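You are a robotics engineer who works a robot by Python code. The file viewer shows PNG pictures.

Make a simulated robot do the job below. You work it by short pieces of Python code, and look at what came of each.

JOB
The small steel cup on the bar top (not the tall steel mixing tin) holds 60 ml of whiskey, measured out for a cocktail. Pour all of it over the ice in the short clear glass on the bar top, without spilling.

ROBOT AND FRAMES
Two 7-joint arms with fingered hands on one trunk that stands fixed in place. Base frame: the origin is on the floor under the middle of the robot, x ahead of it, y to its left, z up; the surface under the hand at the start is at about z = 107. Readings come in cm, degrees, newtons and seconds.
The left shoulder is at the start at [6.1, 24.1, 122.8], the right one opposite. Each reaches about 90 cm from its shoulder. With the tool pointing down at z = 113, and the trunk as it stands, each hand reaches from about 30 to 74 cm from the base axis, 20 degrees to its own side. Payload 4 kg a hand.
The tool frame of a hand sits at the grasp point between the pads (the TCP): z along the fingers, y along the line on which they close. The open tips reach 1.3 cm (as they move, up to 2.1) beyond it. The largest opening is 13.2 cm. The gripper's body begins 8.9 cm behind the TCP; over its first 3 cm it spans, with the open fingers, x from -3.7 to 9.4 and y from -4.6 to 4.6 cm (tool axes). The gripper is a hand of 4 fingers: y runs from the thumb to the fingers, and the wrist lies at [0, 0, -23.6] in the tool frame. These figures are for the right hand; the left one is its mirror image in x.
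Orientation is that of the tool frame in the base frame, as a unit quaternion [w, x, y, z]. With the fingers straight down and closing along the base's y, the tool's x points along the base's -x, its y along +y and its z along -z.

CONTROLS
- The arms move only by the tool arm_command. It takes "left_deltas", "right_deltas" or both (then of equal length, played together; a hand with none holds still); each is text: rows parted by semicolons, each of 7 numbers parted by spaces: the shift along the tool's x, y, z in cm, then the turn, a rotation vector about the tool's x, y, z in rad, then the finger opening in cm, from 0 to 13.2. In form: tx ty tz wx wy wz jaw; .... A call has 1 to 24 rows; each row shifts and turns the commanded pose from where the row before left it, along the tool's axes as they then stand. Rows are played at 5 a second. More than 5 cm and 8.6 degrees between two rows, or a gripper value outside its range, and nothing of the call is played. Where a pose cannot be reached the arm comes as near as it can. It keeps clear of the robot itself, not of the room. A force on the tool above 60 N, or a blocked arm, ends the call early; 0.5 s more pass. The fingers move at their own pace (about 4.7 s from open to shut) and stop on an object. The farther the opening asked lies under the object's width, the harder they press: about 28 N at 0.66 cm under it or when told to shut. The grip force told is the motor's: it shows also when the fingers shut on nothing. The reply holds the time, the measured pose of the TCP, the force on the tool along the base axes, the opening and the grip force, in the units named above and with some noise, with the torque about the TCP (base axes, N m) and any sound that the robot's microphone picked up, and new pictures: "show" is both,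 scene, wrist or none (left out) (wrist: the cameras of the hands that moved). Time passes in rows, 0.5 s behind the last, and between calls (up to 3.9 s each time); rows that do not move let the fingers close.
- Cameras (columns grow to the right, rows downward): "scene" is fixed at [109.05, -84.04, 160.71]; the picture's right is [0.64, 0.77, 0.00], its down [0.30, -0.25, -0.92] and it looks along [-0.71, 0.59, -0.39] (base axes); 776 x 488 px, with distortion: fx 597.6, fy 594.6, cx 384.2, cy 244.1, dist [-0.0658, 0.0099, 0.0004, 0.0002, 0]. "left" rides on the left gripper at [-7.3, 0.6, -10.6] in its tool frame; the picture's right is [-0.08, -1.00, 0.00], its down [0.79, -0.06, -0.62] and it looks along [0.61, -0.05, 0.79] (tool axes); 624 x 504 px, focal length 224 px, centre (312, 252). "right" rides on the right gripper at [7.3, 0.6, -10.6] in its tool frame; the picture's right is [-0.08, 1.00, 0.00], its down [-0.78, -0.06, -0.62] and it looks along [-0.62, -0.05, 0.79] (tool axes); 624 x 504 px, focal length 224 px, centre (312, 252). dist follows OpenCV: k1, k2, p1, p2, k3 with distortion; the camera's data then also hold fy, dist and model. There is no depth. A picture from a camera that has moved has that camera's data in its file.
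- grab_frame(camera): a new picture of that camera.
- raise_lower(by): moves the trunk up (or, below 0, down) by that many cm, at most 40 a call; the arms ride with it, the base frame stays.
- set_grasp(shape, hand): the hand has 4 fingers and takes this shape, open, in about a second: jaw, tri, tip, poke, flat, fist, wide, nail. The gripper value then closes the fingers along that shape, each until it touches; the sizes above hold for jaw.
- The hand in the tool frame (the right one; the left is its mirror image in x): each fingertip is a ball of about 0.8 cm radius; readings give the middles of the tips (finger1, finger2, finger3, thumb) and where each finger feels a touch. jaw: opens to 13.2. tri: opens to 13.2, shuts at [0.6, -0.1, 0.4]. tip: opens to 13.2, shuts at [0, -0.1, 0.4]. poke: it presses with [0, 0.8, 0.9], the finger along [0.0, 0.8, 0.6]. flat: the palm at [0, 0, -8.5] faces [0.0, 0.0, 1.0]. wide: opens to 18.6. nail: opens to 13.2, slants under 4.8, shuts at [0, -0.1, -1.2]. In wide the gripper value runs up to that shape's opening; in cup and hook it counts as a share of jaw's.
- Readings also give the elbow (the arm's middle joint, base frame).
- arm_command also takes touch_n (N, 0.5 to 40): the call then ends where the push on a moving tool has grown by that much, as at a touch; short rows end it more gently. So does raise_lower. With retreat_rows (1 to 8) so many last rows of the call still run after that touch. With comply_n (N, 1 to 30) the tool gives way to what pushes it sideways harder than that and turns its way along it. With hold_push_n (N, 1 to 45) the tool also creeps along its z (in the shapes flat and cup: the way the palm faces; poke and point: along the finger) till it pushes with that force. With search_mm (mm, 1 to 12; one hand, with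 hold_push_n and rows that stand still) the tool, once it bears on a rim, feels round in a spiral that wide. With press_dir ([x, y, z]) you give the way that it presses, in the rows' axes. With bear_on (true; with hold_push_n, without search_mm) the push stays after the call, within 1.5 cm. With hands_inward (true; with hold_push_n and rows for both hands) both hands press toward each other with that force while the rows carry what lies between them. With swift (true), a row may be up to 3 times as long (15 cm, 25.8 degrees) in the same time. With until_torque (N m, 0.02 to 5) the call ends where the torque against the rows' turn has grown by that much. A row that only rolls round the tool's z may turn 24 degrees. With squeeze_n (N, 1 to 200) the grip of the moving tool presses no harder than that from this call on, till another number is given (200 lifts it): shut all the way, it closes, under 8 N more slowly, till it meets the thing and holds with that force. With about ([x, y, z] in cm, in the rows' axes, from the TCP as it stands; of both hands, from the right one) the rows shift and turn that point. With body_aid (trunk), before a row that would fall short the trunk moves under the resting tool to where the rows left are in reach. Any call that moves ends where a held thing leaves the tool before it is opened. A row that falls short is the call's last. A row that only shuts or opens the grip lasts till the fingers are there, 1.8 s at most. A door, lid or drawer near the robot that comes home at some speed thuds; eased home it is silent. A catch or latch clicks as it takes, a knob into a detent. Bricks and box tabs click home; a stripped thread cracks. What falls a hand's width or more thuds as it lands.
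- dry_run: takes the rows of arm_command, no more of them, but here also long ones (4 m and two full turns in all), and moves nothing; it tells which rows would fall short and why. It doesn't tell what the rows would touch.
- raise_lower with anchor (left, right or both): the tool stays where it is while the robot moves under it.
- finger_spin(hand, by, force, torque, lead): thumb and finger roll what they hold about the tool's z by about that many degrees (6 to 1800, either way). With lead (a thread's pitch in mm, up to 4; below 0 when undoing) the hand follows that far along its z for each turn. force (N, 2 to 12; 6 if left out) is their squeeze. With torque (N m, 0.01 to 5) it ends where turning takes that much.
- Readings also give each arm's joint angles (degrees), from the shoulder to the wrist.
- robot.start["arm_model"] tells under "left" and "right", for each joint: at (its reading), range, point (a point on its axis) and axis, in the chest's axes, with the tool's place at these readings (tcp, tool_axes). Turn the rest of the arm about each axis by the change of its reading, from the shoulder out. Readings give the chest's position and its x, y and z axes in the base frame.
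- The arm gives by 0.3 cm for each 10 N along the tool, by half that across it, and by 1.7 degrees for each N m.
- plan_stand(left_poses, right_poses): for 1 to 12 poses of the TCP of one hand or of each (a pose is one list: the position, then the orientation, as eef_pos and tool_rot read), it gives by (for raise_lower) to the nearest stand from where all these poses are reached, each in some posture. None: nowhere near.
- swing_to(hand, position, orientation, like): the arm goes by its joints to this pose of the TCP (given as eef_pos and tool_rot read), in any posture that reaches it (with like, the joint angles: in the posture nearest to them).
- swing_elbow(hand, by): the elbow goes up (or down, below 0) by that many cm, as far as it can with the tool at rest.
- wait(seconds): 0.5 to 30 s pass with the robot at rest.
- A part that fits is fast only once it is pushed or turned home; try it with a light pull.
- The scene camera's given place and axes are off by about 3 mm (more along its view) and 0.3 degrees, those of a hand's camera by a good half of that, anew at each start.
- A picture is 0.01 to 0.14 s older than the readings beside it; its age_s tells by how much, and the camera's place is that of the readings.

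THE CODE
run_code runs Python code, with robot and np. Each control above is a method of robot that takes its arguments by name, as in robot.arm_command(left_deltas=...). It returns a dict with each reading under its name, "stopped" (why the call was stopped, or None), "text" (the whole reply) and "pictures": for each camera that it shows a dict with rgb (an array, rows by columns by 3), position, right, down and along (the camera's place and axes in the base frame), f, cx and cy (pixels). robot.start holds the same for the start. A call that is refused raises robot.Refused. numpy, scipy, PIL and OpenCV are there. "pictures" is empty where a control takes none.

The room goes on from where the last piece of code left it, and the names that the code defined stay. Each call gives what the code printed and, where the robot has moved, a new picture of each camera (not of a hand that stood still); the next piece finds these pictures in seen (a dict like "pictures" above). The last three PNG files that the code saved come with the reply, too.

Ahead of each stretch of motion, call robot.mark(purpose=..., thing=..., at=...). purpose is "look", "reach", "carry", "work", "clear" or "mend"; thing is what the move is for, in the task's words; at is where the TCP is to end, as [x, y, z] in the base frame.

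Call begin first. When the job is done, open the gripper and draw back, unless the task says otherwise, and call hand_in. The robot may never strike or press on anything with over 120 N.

Request:
begin()

```text
The code runs in /workdir/runs/start0.
clock: 0.0
left_eef_pos: [38.87, -2.16, 143.42]
left_tool_rot: [0.001, 0.001, 1.0, 0.0]
left_contact_force: [-0.2, -0.6, 0.2]
left_wrist_torque: [-0.01, -0.02, -0.02]
left_opening: 13.16
left_grasp_force: 0.1
left_shape: jaw
left_fingertips: [[-2.38, 7.35, 0.53], [-0.04, 7.44, 0.48], [2.3, 7.41, 0.51], [-0.1, -7.65, 0.34]]
left_joint angles: [148.5, 1.8, 84.3, 57.2, 142.1, 115.2, -25.2]
left_elbow: [25.3, 21.98, 151.35]
right_eef_pos: [42.78, -47.17, 143.42]
right_tool_rot: [-0.001, 0.0, 1.0, -0.001]
right_contact_force: [1.0, -0.7, -0.5]
right_wrist_torque: [-0.02, -0.03, 0.03]
right_opening: 13.19
right_grasp_force: 0.2
right_shape: jaw
right_fingertips: [[2.38, 7.44, 0.48], [-0.04, 7.46, 0.5], [-2.29, 7.42, 0.46], [0.05, -7.48, 0.34]]
right_joint angles: [163.3, 6.8, -39.3, 52.1, 7.3, -108.7, -126.9]
right_elbow: [19.16, -29.85, 153.83]
trunk travel left (down, up): [-24.0, 11.1]
chest position: [4.06, 0.01, 122.97]
chest axes: [[0.9992, -0.0002, -0.0405], [0.0002, 1.0, 0.0], [0.0405, 0.0, 0.9992]]
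at 0 s; pictures: scene, right, left
```

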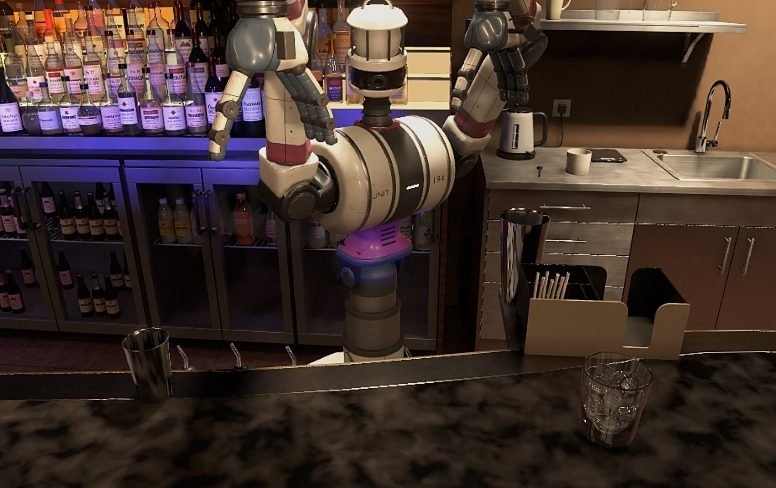

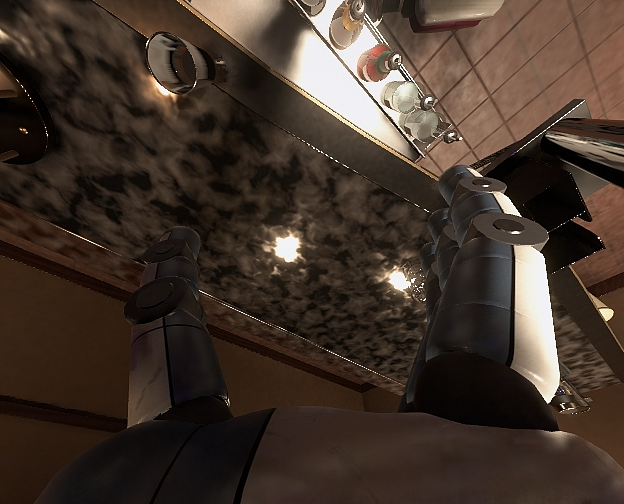

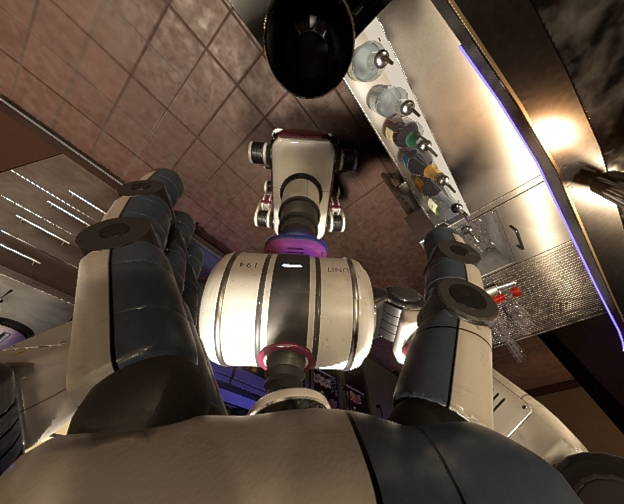

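```python
import numpy as np, cv2
from PIL import Image
s=robot.start
print(s.keys())
for k,v in s.items():
    if k not in('pictures','text'): print(k,v)
for c,p in s['pictures'].items():
    print(c,{k:v for k,v in p.items() if k!='rgb'})
def crop(p,box,sc,name,gamma=1.0):
    im=p['rgb'] if isinstance(p,dict) else p
    x0,y0,x1,y1=box
    a=np.asarray(im)[y0:y1,x0:x1].astype(float)/255
    a=(a**gamma*255).astype(np.uint8)
    a=cv2.resize(a,None,fx=sc,fy=sc,interpolation=cv2.INTER_CUBIC)
    Image.fromarray(a).save(name)
P=s['pictures']
crop(P['scene'],(100,310,200,420),8,'a.png',0.6)
crop(P['scene'],(560,335,680,460),8,'b.png',0.6)
crop(P['right'],(130,10,250,120),8,'c.png',0.6)
```

```text
dict_keys(['stopped', 'text', 'clock', 'left_eef_pos', 'left_tool_rot', 'left_contact_force', 'left_wrist_torque', 'left_opening', 'left_grasp_force', 'left_shape', 'left_fingertips', 'left_joint angles', 'left_elbow', 'right_eef_pos', 'right_tool_rot', 'right_contact_force', 'right_wrist_torque', 'right_opening', 'right_grasp_force', 'right_shape', 'right_fingertips', 'right_joint angles', 'right_elbow', 'trunk travel left (down, up)', 'chest position', 'chest axes', 'pictures', 'arm_model'])
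stopped None
clock 0.0
left_eef_pos [38.87, -2.16, 143.42]
left_tool_rot [0.001, 0.001, 1.0, 0.0]
left_contact_force [-0.2, -0.6, 0.2]
left_wrist_torque [-0.01, -0.02, -0.02]
left_opening 13.16
left_grasp_force 0.1
left_shape jaw
left_fingertips [[-2.38, 7.35, 0.53], [-0.04, 7.44, 0.48], [2.3, 7.41, 0.51], [-0.1, -7.65, 0.34]]
left_joint angles [148.5, 1.8, 84.3, 57.2, 142.1, 115.2, -25.2]
left_elbow [25.3, 21.98, 151.35]
right_eef_pos [42.78, -47.17, 143.42]
right_tool_rot [-0.001, 0.0, 1.0, -0.001]
right_contact_force [1.0, -0.7, -0.5]
right_wrist_torque [-0.02, -0.03, 0.03]
right_opening 13.19
right_grasp_force 0.2
right_shape jaw
right_fingertips [[2.38, 7.44, 0.48], [-0.04, 7.46, 0.5], [-2.29, 7.42, 0.46], [0.05, -7.48, 0.34]]
right_joint angles [163.3, 6.8, -39.3, 52.1, 7.3, -108.7, -126.9]
right_elbow [19.16, -29.85, 153.83]
trunk travel left (down, up) [-24.0, 11.1]
chest position [4.06, 0.01, 122.97]
chest axes [[0.9992, -0.0002, -0.0405], [0.0002, 1.0, 0.0], [0.0405, 0.0, 0.9992]]
arm_model {'left': {'at': [148.53, 1.75, 84.32, 57.17, 142.1, 115.16, -25.17], 'range': [[-66.0, 170.0], [-23.0, 147.0], [-147.0, 147.0], [2.0, 144.0], [-164.0, 164.0], [-115.0, 115.0], [-172.0, 172.0]], 'point': [[2.0, 17.02, 0.0], [2.0, 24.12, 0.0], [7.37, 24.43, 8.78], [20.21, 22.14, 29.18], [25.11, 15.55, 35.87], [33.02, -2.09, 45.36], [33.24, -2.1, 39.86]], 'axis': [[0.0, -1.0, 0.0], [-0.8529, 0.0, 0.5221], [-0.5218, -0.0305, -0.8525], [0.8471, 0.0989, -0.5221], [-0.3672, 0.8192, -0.4406], [0.9044, 0.4251, 0.0367], [-0.0406, 0.0001, 0.9992]], 'slides': [False, False, False, False, False, False, False], 'tcp': [33.98, -2.1, 21.74], 'tool_axes': [[-0.9992, 0.0003, -0.0406], [0.0003, 1.0, -0.0001], [0.0406, -0.0001, -0.9992]]}, 'right': {'at': [163.28, 6.78, -39.29, 52.12, 7.3, -108.68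, -126.92], 'range': [[-66.0, 170.0], [-23.0, 147.0], [-147.0, 147.0], [2.0, 144.0], [-164.0, 164.0], [-115.0, 115.0], [-172.0, 172.0]], 'point': [[2.0, -17.02, 0.0], [2.0, -24.12, 0.0], [4.94, -25.34, 9.79], [14.0, -30.09, 31.74], [20.88, -34.96, 38.14], [36.89, -47.21, 45.72], [37.12, -47.22, 40.22]], 'axis': [[0.0, -1.0, 0.0], [0.9577, 0.0, -0.2877], [0.2857, -0.1181, 0.951], [0.6327, 0.7686, -0.0947], [0.7435, -0.5688, 0.3516], [-0.6001, -0.7995, -0.0244], [0.0413, -0.0005, -0.9991]], 'slides': [False, False, False, False, False, False, False], 'tcp': [37.87, -47.23, 22.1], 'tool_axes': [[-0.9991, 0.0, -0.0413], [0.0, 1.0, -0.0005], [0.0413, -0.0005, -0.9991]]}}
scene {'position': array([109.05, -84.04, 160.71]), 'right': array([0.6414, 0.7672, 0.    ]), 'down': array([ 0.2955, -0.2471, -0.9228]), 'along': array([-0.708 ,  0.5919, -0.3852]), 'f': 597.6, 'cx': 384.2, 'cy': 244.1, 'fy': 594.6, 'dist': array([-0.0658,  0.0099,  0.0004,  0.0002,  0.    ]), 'model': 'radial', 'age_s': 0.043}
right {'position': array([ 35.38, -46.6 , 154.03]), 'right': array([7.850e-02, 9.969e-01, 1.000e-04]), 'down': array([ 0.7838, -0.0618,  0.618 ]), 'along': array([ 0.6161, -0.0485, -0.7861]), 'f': 224.1, 'cx': 312.0, 'cy': 252.0, 'age_s': 0.031}
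left {'position': array([ 46.28,  -1.61, 153.85]), 'right': array([ 7.460e-02, -9.972e-01,  2.000e-04]), 'down': array([-0.7845, -0.0586,  0.6174]), 'along': array([-0.6157, -0.0462, -0.7866]), 'f': 224.1, 'cx': 312.0, 'cy': 252.0, 'age_s': 0.046}
at 0 s; pictures: a.png, b.png, c.png
```

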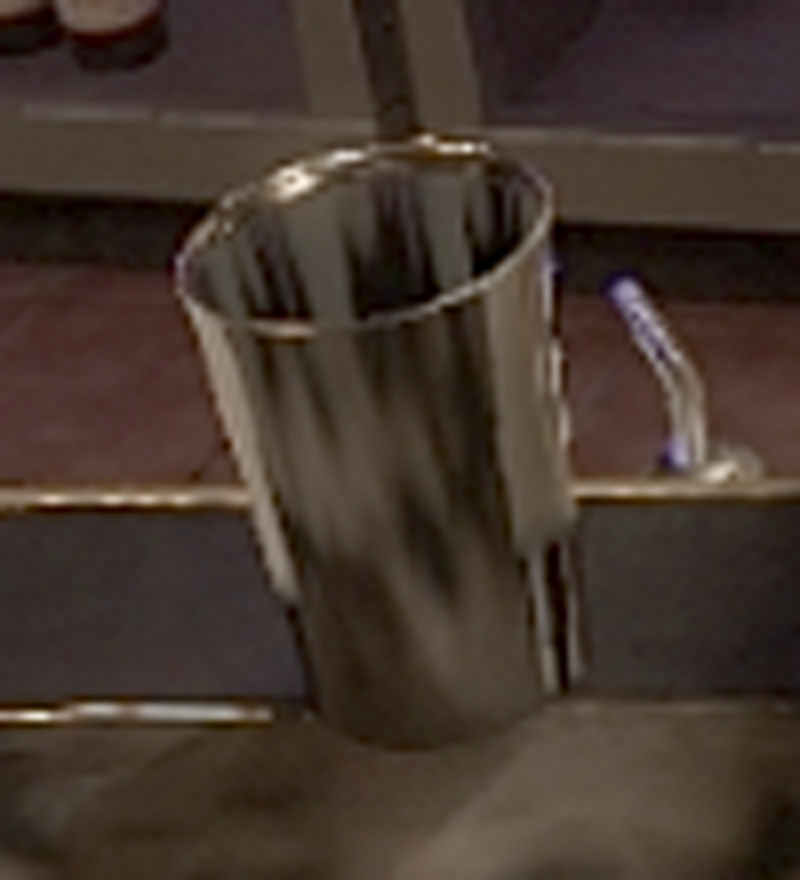

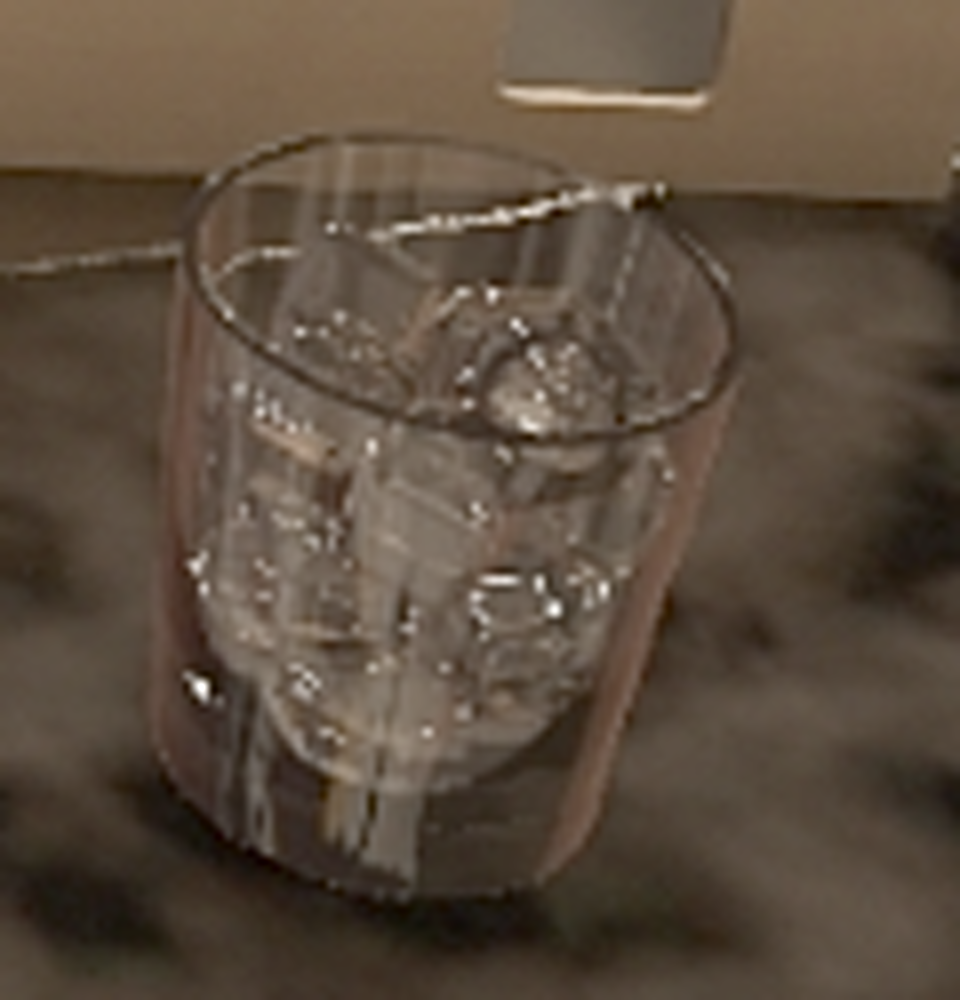

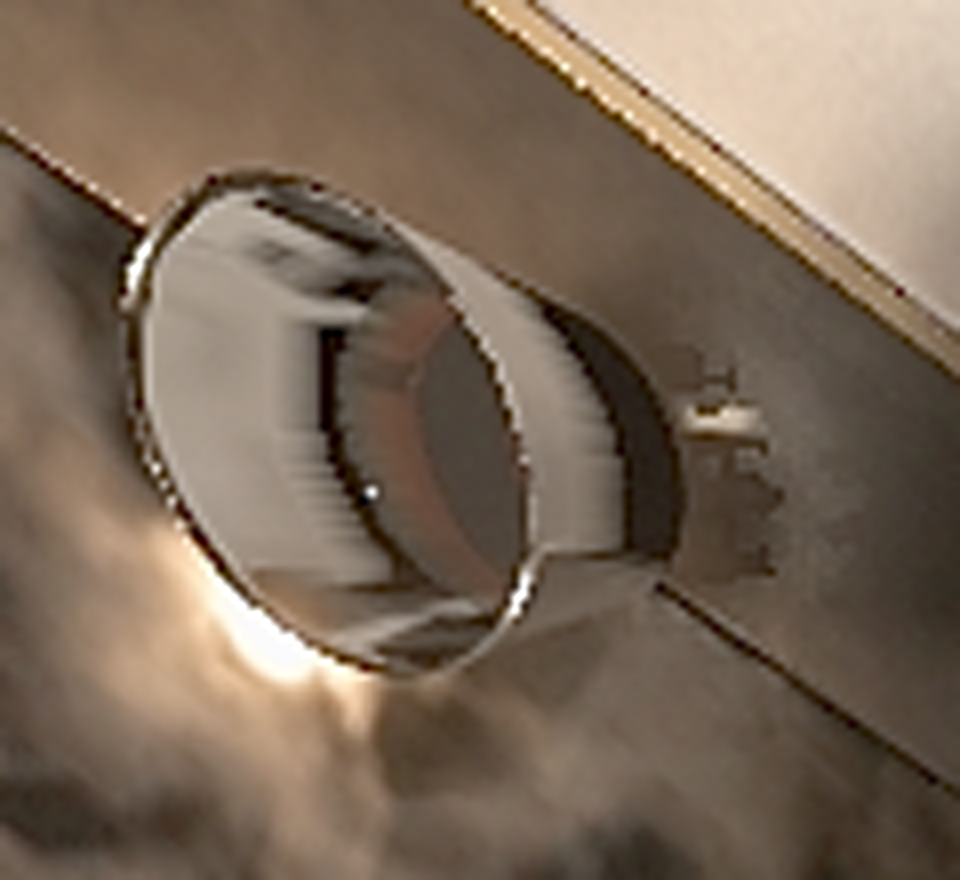

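```python
from scipy.optimize import least_squares
from scipy.spatial.transform import Rotation as Rot
def proj(p,X):
    X=np.atleast_2d(X).astype(float)-p['position']
    x=X@p['right'];y=X@p['down'];z=X@p['along']
    x=x/z;y=y/z
    if 'dist' in p:
        k1,k2,p1,p2,k3=p['dist'];r2=x*x+y*y
        rad=1+k1*r2+k2*r2**2+k3*r2**3
        x,y=x*rad+2*p1*x*y+p2*(r2+2*x*x), y*rad+p1*(r2+2*y*y)+2*p2*x*y
    return np.stack([p['f']*x+p['cx'],p.get('fy',p['f'])*y+p['cy']],1)
def ray(p,uv):
    uv=np.atleast_2d(uv).astype(float)
    K=np.array([[p['f'],0,p['cx']],[0,p.get('fy',p['f']),p['cy']],[0,0,1]])
    n=cv2.undistortPoints(uv.reshape(-1,1,2),K,np.array(p.get('dist',np.zeros(5)),float)).reshape(-1,2)
    d=n[:,:1]*p['right']+n[:,1:]*p['down']+p['along']
    return d/np.linalg.norm(d,axis=1,keepdims=True)
def onz(p,uv,z):
    d=ray(p,uv);t=(z-p['position'][2])/d[:,2]
    return p['position']+d*t[:,None]
def unc(pts,box,sc): return (np.array(pts,float)+0.5)/sc-0.5+np.array(box[:2])
cs=unc([(180,275),(215,222),(290,180),(350,157),(420,143),(490,152),(535,180),(550,212),(520,255),(460,297),(380,322),(300,333),(230,325),(192,300)],(100,310),8)
cr=unc([(250,176),(180,210),(135,270),(130,350),(148,460),(190,540),(260,615),(340,660),(410,675),(480,650),(520,595),(530,520),(517,430),(480,340),(420,260),(330,190)],(130,10),8)
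def res(v):
    out=[]
    for p,pts in((P['scene'],cs),(P['right'],cr)):
        X=onz(p,pts,v[2]); out+=list(np.linalg.norm(X[:,:2]-v[:2],axis=1)-v[3])
    return out
r=least_squares(res,[40,-60,116,3]);print(r.x,np.round(r.fun,2))
def fitc(X):
    r=least_squares(lambda v:np.linalg.norm(X[:,:2]-v[:2],axis=1)-v[2],[*X[:,:2].mean(0),3]);return np.round(r.x,2),np.round(np.std(r.fun),3)
for z in(114,115,116,117,118):
    print(z,fitc(onz(P['scene'],cs,z)),fitc(onz(P['right'],cr,z)))
cb=unc([(320,715),(350,738),(410,750),(480,740),(540,715),(580,680)],(100,310),8)
cbr=unc([(540,297),(600,325),(650,385),(680,460),(680,530),(660,580)],(130,10),8)
for z in (106,107,108):
    print('base',z,fitc(onz(P['scene'],cb,z)),fitc(onz(P['right'],cbr,z)))
gs=unc([(187,245),(210,185),(270,147),(350,134),(450,143),(550,172),(650,220),(715,280),(735,340),(715,395),(650,428),(570,440),(470,428),(370,400),(280,355),(210,300)],(560,335),8)
gb=unc([(155,750),(185,805),(250,852),(330,885),(420,900),(500,895),(560,865),(590,825)],(560,335),8)
for z in(114,115,116,117,118):
    print('glass',z,fitc(onz(P['scene'],gs,z)))
for z in (106,107,108): print('gbase',z,fitc(onz(P['scene'],gb,z)))
crop(P['scene'],(0,0,776,488),2,'a.png',0.6)
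crop(P['right'],(0,0,624,504),2,'b.png',0.6)
crop(P['right'],(360,230,460,330),8,'c.png',0.6)
```

```text
[ 32.9819145  -64.32295027 116.57836681   3.04906538] [-0.2  -0.37 -0.38 -0.1   0.21  0.25  0.23  0.31  0.17  0.15  0.02 -0.
 -0.04 -0.17  0.14  0.12  0.21  0.15  0.23  0.2   0.08 -0.06 -0.1  -0.17
 -0.21 -0.27 -0.25 -0.16 -0.07  0.1 ]
114 (array([ 28.69, -62.92,   3.23]), np.float64(0.103)) (array([ 32.69, -65.76,   3.25]), np.float64(0.041))
115 (array([ 30.41, -63.37,   3.16]), np.float64(0.101)) (array([ 32.76, -65.28,   3.17]), np.float64(0.04))
116 (array([ 32.13, -63.82,   3.09]), np.float64(0.098)) (array([ 32.82, -64.8 ,   3.09]), np.float64(0.039))
117 (array([ 33.85, -64.27,   3.02]), np.float64(0.096)) (array([ 32.89, -64.32,   3.01]), np.float64(0.038))
118 (array([ 35.57, -64.73,   2.95]), np.float64(0.094)) (array([ 32.96, -63.84,   2.93]), np.float64(0.037))
base 106 (array([ 31.2 , -63.45,   2.53]), np.float64(0.01)) (array([ 32.76, -65.09,   2.52]), np.float64(0.014))
base 107 (array([ 32.63, -63.83,   2.49]), np.float64(0.01)) (array([ 32.82, -64.7 ,   2.47]), np.float64(0.014))
base 108 (array([ 34.05, -64.2 ,   2.44]), np.float64(0.01)) (array([ 32.87, -64.32,   2.42]), np.float64(0.014))
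glass 114 (array([ 77.59, -16.52,   4.45]), np.float64(0.088))
glass 115 (array([ 78.26, -17.96,   4.36]), np.float64(0.086))
glass 116 (array([ 78.94, -19.41,   4.26]), np.float64(0.084))
glass 117 (array([ 79.61, -20.85,   4.17]), np.float64(0.082))
glass 118 (array([ 80.29, -22.3 ,   4.07]), np.float64(0.08))
gbase 106 (array([ 78.8 , -19.12,   3.69]), np.float64(0.032))
gbase 107 (array([ 79.35, -20.3 ,   3.63]), np.float64(0.031))
gbase 108 (array([ 79.9 , -21.49,   3.56]), np.float64(0.031))
at 0 s; pictures: a.png, b.png, c.png
```

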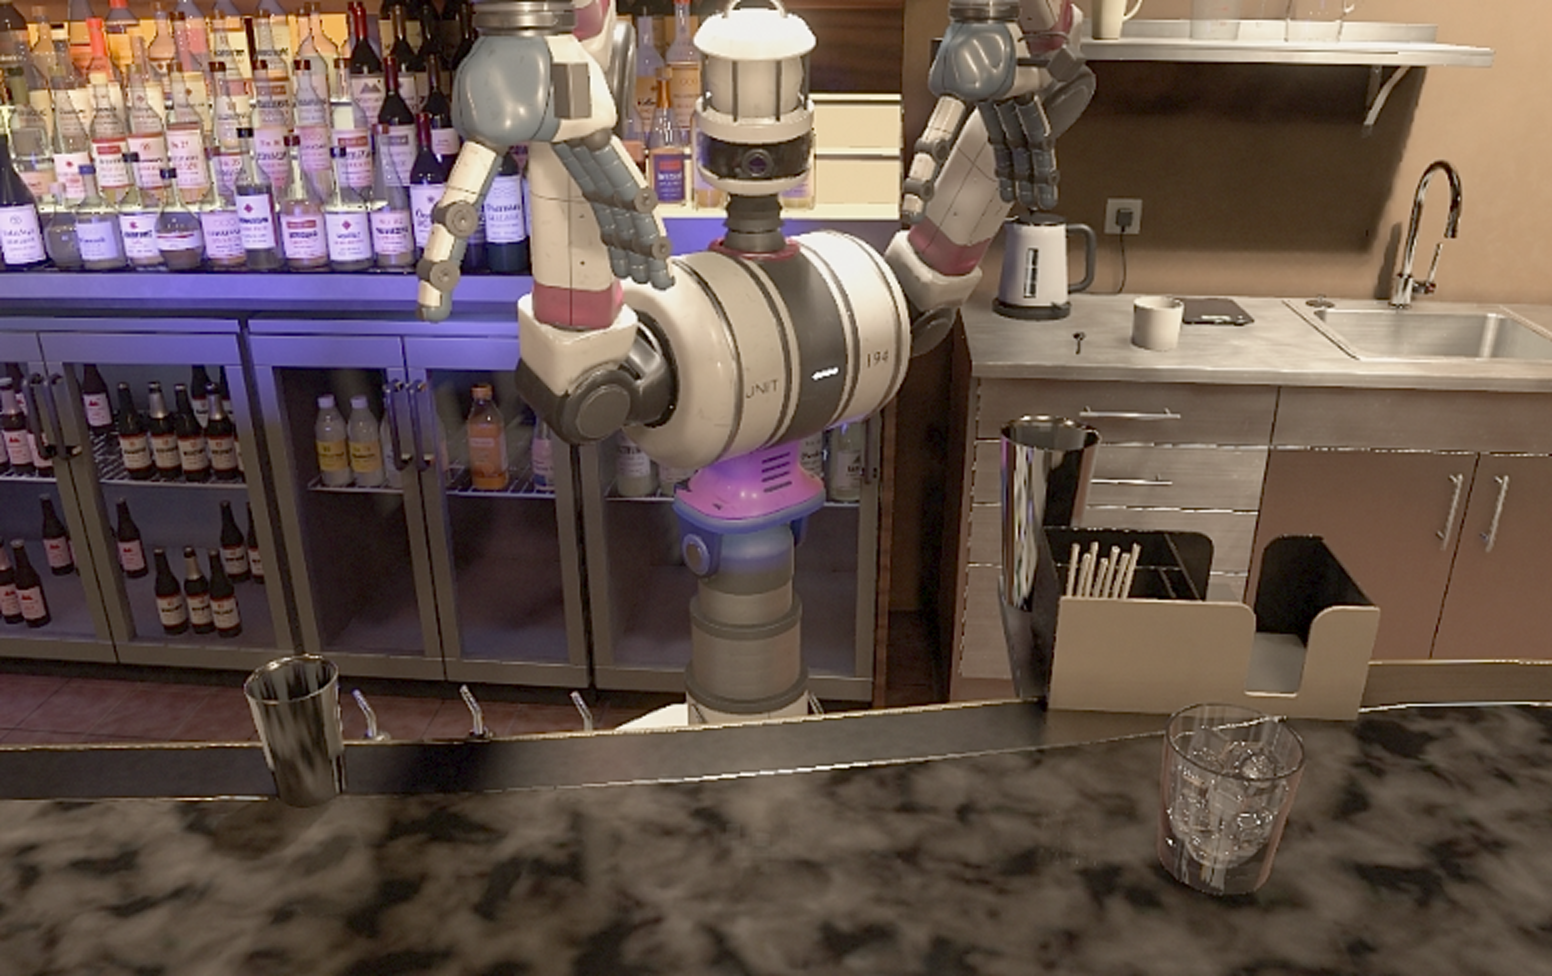

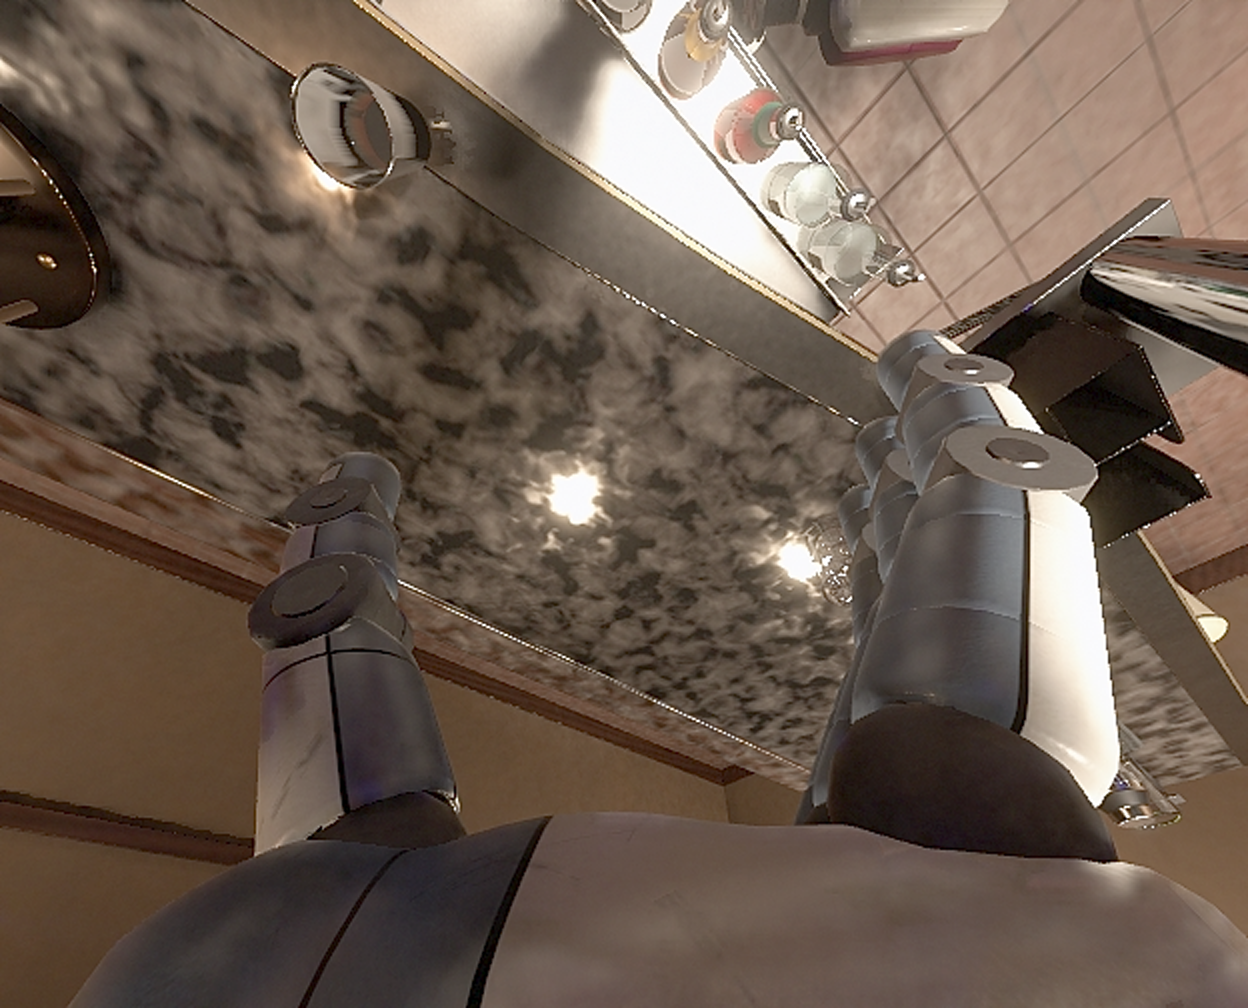

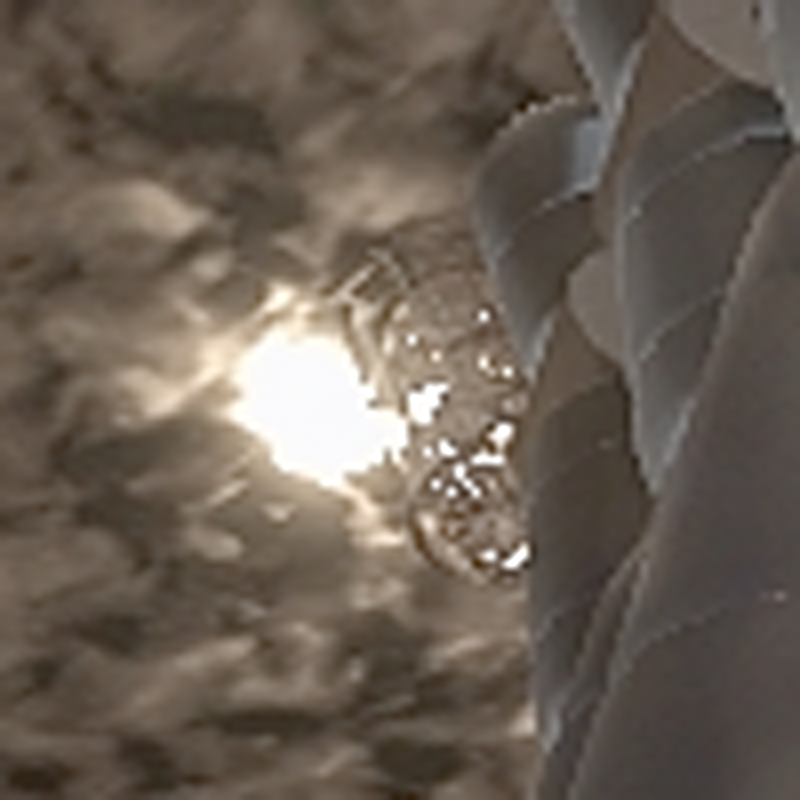

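```python
S=P['scene'];R_=P['right'];L_=P['left']
print('bar inner edge',np.round(onz(S,[(0,373),(200,370),(350,364),(500,351),(700,331)],107),1))
print('rail/top edge',np.round(onz(S,[(0,399),(200,397),(350,389),(520,375),(700,354)],107),1))
print('R bar inner',np.round(onz(R_,[(180,0),(300,85),(430,178)],107),1))
print('R rail/top',np.round(onz(R_,[(90,0),(230,93),(300,140),(425,210)],107),1))
print('caddy base',np.round(onz(S,[(524,355),(678,360),(507,347)],107),1))
print('tap base',np.round(onz(R_,[(0,52),(40,100),(50,135),(35,162),(0,162)],107),1))
def tri(obs):
    A=np.zeros((3,3));b=np.zeros(3)
    for p,uv in obs:
        d=ray(p,uv)[0];M=np.eye(3)-np.outer(d,d);A+=M;b+=M@p['position']
    X=np.linalg.solve(A,b);return X,[np.round(proj(p,X)[0]-uv,1) for p,uv in obs]
print('tin top',tri([(S,(525,216)),(L_,(309,35))]))
print('glass in right',proj(R_,[[79.3,-20.3,107],[79.3,-20.3,116.6]]))
AM=s['arm_model']['right']
def fk(q,chest=None):
    cp,ca=chest if chest else (np.array(s['chest position']),np.array(s['chest axes']))
    T=np.eye(4);pts=[]
    for i in range(7):
        a=np.array(AM['axis'][i]);a/=np.linalg.norm(a);p=np.array(AM['point'][i])
        pts.append(T[:3,:3]@p+T[:3,3])
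        Rm=Rot.from_rotvec(a*np.radians(q[i]-AM['at'][i])).as_matrix()
        Ti=np.eye(4);Ti[:3,:3]=Rm;Ti[:3,3]=p-Rm@p
        T=T@Ti
    tcp=T[:3,:3]@np.array(AM['tcp'])+T[:3,3];Rt=T[:3,:3]@np.array(AM['tool_axes']).T
    return cp+ca.T@tcp,ca.T@Rt,cp+np.array(pts)@ca
print(fk(s['right_joint angles']))
def toolR(az,pitch):
    a,p=np.radians([az,pitch]);f=np.array([np.cos(a),np.sin(a),0]);u=np.array([0,0,1.])
    z=np.cos(p)*f-np.sin(p)*u;x=np.sin(p)*f+np.cos(p)*u
    return np.stack([x,np.cross(z,x),z],1)
def q2R(q): return Rot.from_quat([q[1],q[2],q[3],q[0]]).as_matrix()
def R2q(R):
    q=Rot.from_matrix(R).as_quat();return [float(q[3]),float(q[0]),float(q[1]),float(q[2])]
def rows(p0,R0,poses):
    out=[]
    for p,R,j in poses:
        t=R0.T@(p-p0);w=Rot.from_matrix(R0.T@R).as_rotvec()
        out.append(' '.join('%.5f'%v for v in(*t,*w))+' %.2f'%j);p0,R0=p,R
    return '; '.join(out)
p0=np.array(s['right_eef_pos']);R0=q2R(s['right_tool_rot'])
for az in(-30,-55,-80):
    Rg=toolR(az,20);pg=np.array([32.85,-64.4,112])-10*Rg[:,2]
    print(az,np.degrees(Rot.from_matrix(R0.T@Rg).as_rotvec()))
    r=robot.dry_run(right_deltas=rows(p0,R0,[(pg,Rg,13.2)]));print(r['text'], r.keys())
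```

```text
bar inner edge [[ 12.1 -81.5 107. ]
 [ 31.2 -56.3 107. ]
 [ 44.7 -37.3 107. ]
 [ 57.5 -16.2 107. ]
 [ 76.3  15.5 107. ]]
rail/top edge [[ 19.6 -82.7 107. ]
 [ 37.6 -59.2 107. ]
 [ 49.9 -41.2 107. ]
 [ 63.9 -19.1 107. ]
 [ 79.6   8.1 107. ]]
R bar inner [[ 25.5 -64.6 107. ]
 [ 36.4 -48.7 107. ]
 [ 54.3 -23.  107. ]]
R rail/top [[ 24.5 -77.3 107. ]
 [ 36.6 -60.8 107. ]
 [ 44.8 -49.6 107. ]
 [ 61.9 -22.3 107. ]]
caddy base [[ 60.8 -14.2 107. ]
 [ 78.    3.6 107. ]
 [ 57.4 -14.4 107. ]]
tap base [[  28.6  -95.2  107. ]
 [  35.   -94.1  107. ]
 [  40.3  -96.7  107. ]
 [  44.7 -103.7  107. ]
 [  44.1 -110.8  107. ]]
tin top (array([ 49.12732821,  -1.22787935, 124.76661932]), [array([ 1.1, -0. ]), array([1.1, 2.4])])
glass in right [[417.92401528 265.33667197]
 [432.40719577 291.24242834]]
(array([ 42.76907198, -47.23979622, 143.53436777]), array([[-9.99972776e-01,  7.64608222e-04,  1.12088938e-03],
       [ 7.84773334e-04,  9.99999823e-01, -2.44779929e-04],
       [-1.12107470e-03, -2.35389542e-04, -9.99973162e-01]]), array([[  6.054996  , -17.0104    , 122.889     ],
       [  6.053576  , -24.1104    , 122.889     ],
       [  9.38396202, -25.33455534, 132.55285804],
       [ 19.31633424, -30.0950225 , 154.12033157],
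       [ 26.44425675, -34.96840971, 160.24056322],
       [ 42.7389642 , -47.22582807, 167.17515785],
       [ 42.74777479, -47.23442422, 161.67024293]]))
-30 [  88.22620451   23.455856   -125.8039669 ]
right hand would fall short: row 1 (row 1: joint 1, 7 at its end (1 is at the shoulder); short by 25.2 cm and 110.0 degrees; the last pose is in reach with the trunk moved by -10.0 cm; with body_aid the robot looks for a place from which the rows are in reach)
right fingertips at the last pose, as now bent (base frame): [[22.2, -66.8, 117.4], [21.5, -66.4, 115.2], [20.8, -66.0, 113.0], [28.9, -53.4, 115.3]] dict_keys(['stopped', 'text', 'right hand would fall short', 'right fingertips at the last pose, as now bent (base frame)', 'pictures'])
-55 [  74.52221506   38.60554437 -106.3202269 ]
right hand would fall short: row 1 (row 1: the arm would meet the robot's body; short by 20.2 cm and 82.0 degrees; the last pose is in reach with the trunk moved by -20.0 cm; with body_aid the robot looks for a place from which the rows are in reach)
right fingertips at the last pose, as now bent (base frame): [[22.2, -62.0, 117.4], [21.8, -61.3, 115.2], [21.3, -60.7, 113.0], [33.9, -52.7, 115.3]] dict_keys(['stopped', 'text', 'right hand would fall short', 'right fingertips at the last pose, as now bent (base frame)', 'pictures'])
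-80 [ 60.18114019  50.32834145 -85.91814914]
right hand would fall short: row 1 (row 1: the arm would meet the robot's body; short by 8.1 cm and 30.0 degrees; no clear posture reaches the last pose from here; it does with the tool turned by [-11.0, 2.0, -10.0] degrees about the base axes; with body_aid the robot looks for a place from which the rows are in reach)
right fingertips at the last pose, as now bent (base frame): [[24.2, -57.7, 117.4], [24.1, -56.9, 115.2], [24.0, -56.1, 113.0], [38.7, -54.2, 115.3]] dict_keys(['stopped', 'text', 'right hand would fall short', 'right fingertips at the last pose, as now bent (base frame)', 'pictures'])
at 0 s; pictures: scene
```

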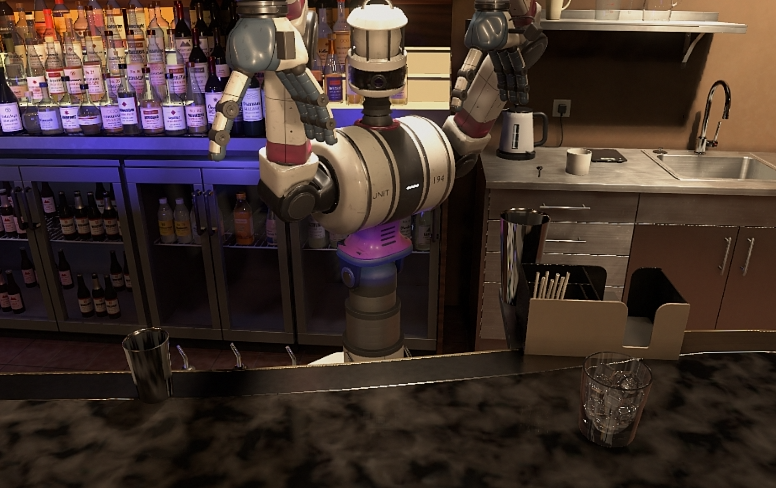

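```python
lim=np.array(AM['range']);rng=np.random.default_rng(0)
AX=[np.array(a)/np.linalg.norm(a) for a in AM['axis']];PT=[np.array(p) for p in AM['point']]
CP=np.array(s['chest position']);CA=np.array(s['chest axes'])
TA=Rot.from_matrix(np.array(AM['tool_axes']).T).as_matrix()
def rod(a,t):
    K=np.array([[0,-a[2],a[1]],[a[2],0,-a[0]],[-a[1],a[0],0]]);return np.eye(3)+np.sin(t)*K+(1-np.cos(t))*K@K
def fkj(q,dz=0):
    R=np.eye(3);t=np.zeros(3);pts=[];axs=[]
    for i in range(7):
        pts.append(R@PT[i]+t);axs.append(R@AX[i])
        Rm=rod(AX[i],np.radians(q[i]-AM['at'][i]));t=t+R@(PT[i]-Rm@PT[i]);R=R@Rm
    cp=CP+[0,0,dz]
    p=cp+CA.T@(R@np.array(AM['tcp'])+t);pts=cp+np.array(pts)@CA;axs=np.array(axs)@CA
    J=np.vstack([np.cross(axs,p-pts).T,axs.T*20])
    return p,CA.T@R@TA,pts,J
def ik(p,R,q,dz=0,n=80):
    q=np.array(q,float)
    for k in range(n):
        pp,RR,pts,J=fkj(q,dz)
        e=np.r_[p-pp,20*Rot.from_matrix(R@RR.T).as_rotvec()]
        if np.linalg.norm(e)<0.02:break
        free=np.ones(7)
        for _ in range(3):
            Jf=J*free
            dq=np.degrees(Jf.T@np.linalg.solve(Jf@Jf.T+1.0*np.eye(6),e))
            bad=((q<=lim[:,0])&(dq<0))|((q>=lim[:,1])&(dq>0))
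            if not bad.any():break
            free[bad]=0
        dq*=min(1,20/np.abs(dq).max());q=np.clip(q+dq,lim[:,0],lim[:,1])
    return q,np.linalg.norm(e),pts
def allik(p,R,dz=0,N=60):
    out=[]
    for i in range(N):
        q,e,pts=ik(p,R,rng.uniform(lim[:,0],lim[:,1]),dz,50)
        if e<0.05 and all(np.abs(q-o[0]).max()>25 for o in out): out.append((q,pts[3]))
    return sorted(out,key=lambda o:(o[0][5]>0,o[1][2]))
cup=np.array([32.85,-64.4,107.])
for az,pt in((-55,15),(-30,15),(0,15),(25,15),(50,15)):
    print('az',az,pt)
    for q,el in allik(cup+[0,0,5],toolR(az,pt)): print('  ',np.round(q),np.round(el))
```

```text
az -55 15
az -30 15
   [  15.   15. -102.  137. -138.  -93.   65.] [ 14. -36.  91.]
   [ -25.   25. -108.  137. -132.  -63.   95.] [ -7. -41.  96.]
   [  56.   10.  -91.  137. -162. -115.   27.] [ 33. -33. 103.]
   [ 129.  147.   73.  137. -138.  -44.  117.] [-15. -45. 106.]
   [  99.   14.  -78.  137.  162. -115.  -23.] [ 38. -35. 126.]
   [  55.  137.   91.  137.  149.  -34. -134.] [-12. -50. 137.]
   [-12. 147. 107. 137. 132. -73. -81.] [ 14. -45. 149.]
   [170.  34. -73. 137. 132. -72. -82.] [ 13. -45. 149.]
   [  10.   16. -104.  137.   44.   89. -111.] [ 11. -36.  91.]
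   [  36.   11.  -97.  137.   32.  106. -133.] [ 25. -34.  96.]
   [ -52.   33. -107.  137.   42.   43.  -62.] [-16. -45. 106.]
   [125. 146.  73. 137.  41.  41. -59.] [-16. -46. 108.]
   [ 69. 137.  87. 137. -18.  29.  27.] [-15. -50. 132.]
   [126.  21. -73. 137. -36. 102. 130.] [ 32. -39. 139.]
   [ 38. 138.  96. 137. -41.  42.  63.] [ -8. -49. 142.]
   [-12. 147. 107. 137. -48.  73.  99.] [ 14. -45. 149.]
   [170.  34. -73. 137. -48.  72.  98.] [ 13. -46. 149.]
az 0 15
   [   8.   29.  -96.  115. -105. -102.   53.] [  9. -43.  94.]
   [ -37.   35. -101.  115.  -81.  -60.   55.] [-10. -46. 102.]
   [ -66.   39. -100.  115.  -58.  -36.   43.] [-17. -48. 113.]
   [112. 141.  80. 115. -55. -34.  41.] [-17. -48. 114.]
   [ 94. 139.  81. 115. -28. -25.  19.] [-18. -49. 122.]
   [ 80. 137.  83. 115.   6. -22. -10.] [-17. -50. 128.]
   [ 57. 136.  87. 115.  47. -31. -45.] [-12. -50. 136.]
   [ -50.  144.  101.  115.  113. -112.  -59.] [ 27. -47. 138.]
   [168.  41. -81. 115.  93. -82. -66.] [ 12. -49. 146.]
   [  4. 137.  97. 115.  86. -69. -66.] [  6. -50. 146.]
   [  23.   28.  -94.  115.   66.  114. -132.] [ 16. -43.  96.]
   [ 146.  146.   80.  115.   98.   63. -125.] [ -9. -46. 101.]
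   [ -37.   35. -101.  115.   99.   60. -125.] [-10. -46. 102.]
   [  98.  139.   81.  115.  146.   26. -156.] [-18. -49. 120.]
   [-41. 143. 101. 115. -72. 106. 118.] [ 24. -47. 141.]
   [144.  38. -79. 115. -75. 102. 117.] [ 22. -48. 142.]
   [  32.  136.   92.  115. -109.   47.  119.] [ -5. -50. 142.]
   [169.  41. -81. 115. -87.  81. 114.] [ 12. -49. 146.]
   [ -3. 138.  98. 115. -90.  75. 114.] [  9. -49. 146.]
az 25 15
   [  10.   40.  -99.   91.  -91. -115.   40.] [ 10. -49.  99.]
   [ -38.   48. -103.   91.  -56.  -79.   29.] [ -7. -51. 107.]
   [127. 130.  78.  91. -44. -70.  22.] [-10. -52. 111.]
   [101. 127.  81.  91. -21. -61.   6.] [-12. -53. 120.]
   [ 136.   46.  -77.   91.   91. -115.  -61.] [ 22. -51. 137.]
   [ 28. 125.  96.  91.  43. -70. -42.] [ -1. -54. 139.]
   [ -32.  132.  103.   91.   83. -106.  -60.] [ 18. -52. 140.]
   [169.  51. -78.  91.  70. -91. -56.] [ 11. -53. 142.]
   [ -27.   46. -103.   91.  116.   86. -146.] [ -4. -51. 104.]
   [ 132.  131.   77.   91.  132.   73. -155.] [ -9. -52. 109.]
   [ 104.  127.   80.   91.  156.   61. -172.] [-12. -53. 119.]
   [140.  47. -77.  91. -92. 112. 119.] [ 21. -51. 138.]
   [-31. 132. 103.  91. -98. 105. 120.] [ 18. -52. 140.]
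   [  14.  126.   98.   91. -126.   77.  131.] [  3. -54. 141.]
   [ 170.   51.  -78.   91. -111.   91.  124.] [ 11. -53. 142.]
az 50 15
code4:30: RuntimeWarning: divide by zero encountered in scalar divide
  dq*=min(1,20/np.abs(dq).max());q=np.clip(q+dq,lim[:,0],lim[:,1])
   [ 170.  120.   65.   64.  -60. -113.   19.] [  4. -55. 108.]
   [ -15.   61. -116.   64.  -57. -110.   17.] [  3. -55. 109.]
   [ -53.   68. -111.   64.  -31.  -97.    3.] [ -2. -57. 116.]
   [118. 111.  71.  64. -25. -95.  -0.] [ -2. -57. 118.]
   [ 92. 108.  81.  64. -11. -92.  -9.] [ -2. -58. 123.]
   [ 47. 109. 100.  64.  11. -92. -24.] [  1. -58. 129.]
   [  4. 113. 113.  64.  36. -99. -40.] [  7. -57. 134.]
   [ 146.   58.  -65.   64.   64. -115.  -54.] [ 16. -55. 135.]
   [  -6.   59. -115.   64.  116.  115. -160.] [  5. -55. 107.]
   [ 140.  114.   66.   64.  141.  101. -172.] [ -1. -57. 114.]
   [ -40.   66. -114.   64.  141.  101. -172.] [ -1. -57. 114.]
   [ 170.   64.  -65.   64. -134.  104.  134.] [ 10. -56. 135.]
   [ -20.  118.  116.   64. -127.  108.  131.] [ 13. -56. 135.]
at 0 s; pictures: none, as the robot has not moved
```

```python
import warnings;warnings.filterwarnings('ignore')
glass=np.array([79.3,-20.3,116.6]);UP=np.array([0,0,1.])
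def pourpose(az,pt,th,back,h,H=5.1,rr=3.05,off=np.zeros(3)):
    a=np.radians(az);f=np.array([np.cos(a),np.sin(a),0]);l=np.cross(UP,f)
    Rt=Rot.from_rotvec(-f*np.radians(th)).as_matrix()
    lip=glass-back*l+h*UP
    return lip-Rt@(H*UP+rr*l),Rt@toolR(az,pt)
q0=np.array(s['right_joint angles'])
def track(poses,q,p,R,verbose=True):
    for pp,RR,j in poses:
        w=Rot.from_matrix(R.T@RR).as_rotvec();n=int(max(np.linalg.norm(pp-p)/2,np.degrees(np.linalg.norm(w))/4))+1;em=0
        for k in range(1,n+1):
            q,e,pts=ik(p+(pp-p)*k/n,R@Rot.from_rotvec(w*k/n).as_matrix(),q);em=max(em,e)
        p,R=pp,RR
        if verbose:print('  ',np.round(pp),np.round(q),'elbow',np.round(pts[3]),'err',round(em,2))
    return q
for azg,azp in((0,0),(10,20),(10,-15)):
    pt=15;Rg=toolR(azg,pt);pg=cup+[0,0,4.3]
    poses=[(pg-9*Rg[:,2]+[0,0,2],Rg,11),(pg,Rg,11),(pg+[0,0,8],Rg,11)]
    poses+=[(*pourpose(azp,pt,th,b,h),11) for th,b,h in((0,7,7),(60,2,3.2),(90,1.3,2),(115,1,2))]
    print(azg,azp);track(poses,q0,p0,R0)
    print(robot.dry_run(right_deltas=rows(p0,R0,poses))['text'])
```

```text
0 0
   [ 24. -64. 116.] [   8.   35.  -82.  115.   83.  115. -123.] elbow [  8. -46.  97.] err 11.84
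   [ 33. -64. 111.] [  12.   27.  -95.  115.   73.  104. -129.] elbow [ 11. -43.  94.] err 0.0
   [ 33. -64. 119.] [  14.   38.  -98.  115.   74.  107. -118.] elbow [ 12. -48.  98.] err 0.0
   [ 79. -30. 118.] [  59.  -18. -147.   91.   -5.   65. -125.] elbow [ 35. -15. 107.] err 0.01
   [ 79. -28. 120.] [  61.  -23. -147.   86.  -20.   51. -172.] elbow [ 35. -12. 108.] err 3.51
   [ 79. -27. 122.] [  61.  -23. -147.   68.  -49.   17. -172.] elbow [ 35. -12. 108.] err 7.75
   [ 79. -25. 124.] [  54.  -23. -147.   87. -164.  -34.  -77.] elbow [ 33. -12. 105.] err 8.07
right hand would fall short: row 1, 2, 3, 4, 5, 6, 7 (row 1: joint 1, 7 at its end (1 is at the shoulder); short by 29.1 cm and 139.0 degrees; another posture of the arm reaches the last pose; with body_aid the robot looks for a place from which the rows are in reach)
right fingertips at the last pose, as now bent (base frame): [[80.4, -19.6, 129.5], [79.8, -21.6, 130.4], [79.2, -23.7, 131.4], [79.8, -27.9, 116.9]]
10 20
   [ 24. -66. 116.] [170.  44. -96. 103.  79. -99. -60.] elbow [ 11. -50. 145.] err 0.02
   [ 33. -64. 111.] [166.  45. -80. 106.  85. -87. -63.] elbow [ 13. -51. 144.] err 0.0
   [ 33. -64. 119.] [168.  35. -84. 106.  84. -90. -54.] elbow [ 13. -46. 148.] err 0.0
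   [ 83. -30. 118.] [128.   5. -17.  72. 121. -43. -36.] elbow [ 35. -28. 140.] err 0.0
   [ 82. -28. 120.] [124. -18. -36.  84. 159. -49. -98.] elbow [ 36. -15. 138.] err 0.0
   [ 81. -26. 122.] [ 133.    6.   -1.   87.  164.  -47. -172.] elbow [ 34. -28. 143.] err 0.44
   [ 81. -24. 124.] [ 131.  -10.  -20.   88.  164.  -57. -172.] elbow [ 34. -19. 142.] err 1.83
right hand would fall short: row 6, 7 (row 6: joint 5 at its end (1 is at the shoulder); short by 1.0 cm and 14.0 degrees; another posture of the arm reaches the last pose; with body_aid the robot looks for a place from which the rows are in reach)
right fingertips at the last pose, as now bent (base frame): [[80.1, -19.3, 129.5], [80.3, -21.4, 130.4], [80.4, -23.5, 131.4], [82.3, -27.3, 116.9]]
10 -15
   [ 24. -66. 116.] [170.  44. -96. 103.  79. -99. -60.] elbow [ 11. -50. 145.] err 0.02
   [ 33. -64. 111.] [166.  45. -80. 106.  85. -87. -63.] elbow [ 13. -51. 144.] err 0.0
   [ 33. -64. 119.] [168.  35. -84. 106.  84. -90. -54.] elbow [ 13. -46. 148.] err 0.0
   [ 77. -30. 118.] [135. -23. -29.  95. 164. -26. -39.] elbow [ 32. -12. 143.] err 2.08
   [ 77. -28. 120.] [137. -23. -27.  88. 164. -12. -96.] elbow [ 31. -12. 143.] err 6.85
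   [ 78. -26. 122.] [ 138.  -23.  -27.   87.  164.  -14. -126.] elbow [ 31. -12. 144.] err 9.19
   [ 78. -24. 124.] [ 139.  -23.  -27.   88.  164.  -20. -154.] elbow [ 30. -12. 144.] err 10.6
right hand would fall short: row 4, 5, 6, 7 (row 4: the arm would meet the robot's body; short by 11.5 cm and 5.0 degrees; another posture of the arm reaches the last pose; with body_aid the robot looks for a place from which the rows are in reach)
right fingertips at the last pose, as now bent (base frame): [[80.6, -19.9, 129.5], [79.5, -21.7, 130.4], [78.4, -23.5, 131.4], [77.8, -27.7, 116.9]]
at 0 s; pictures: scene
```

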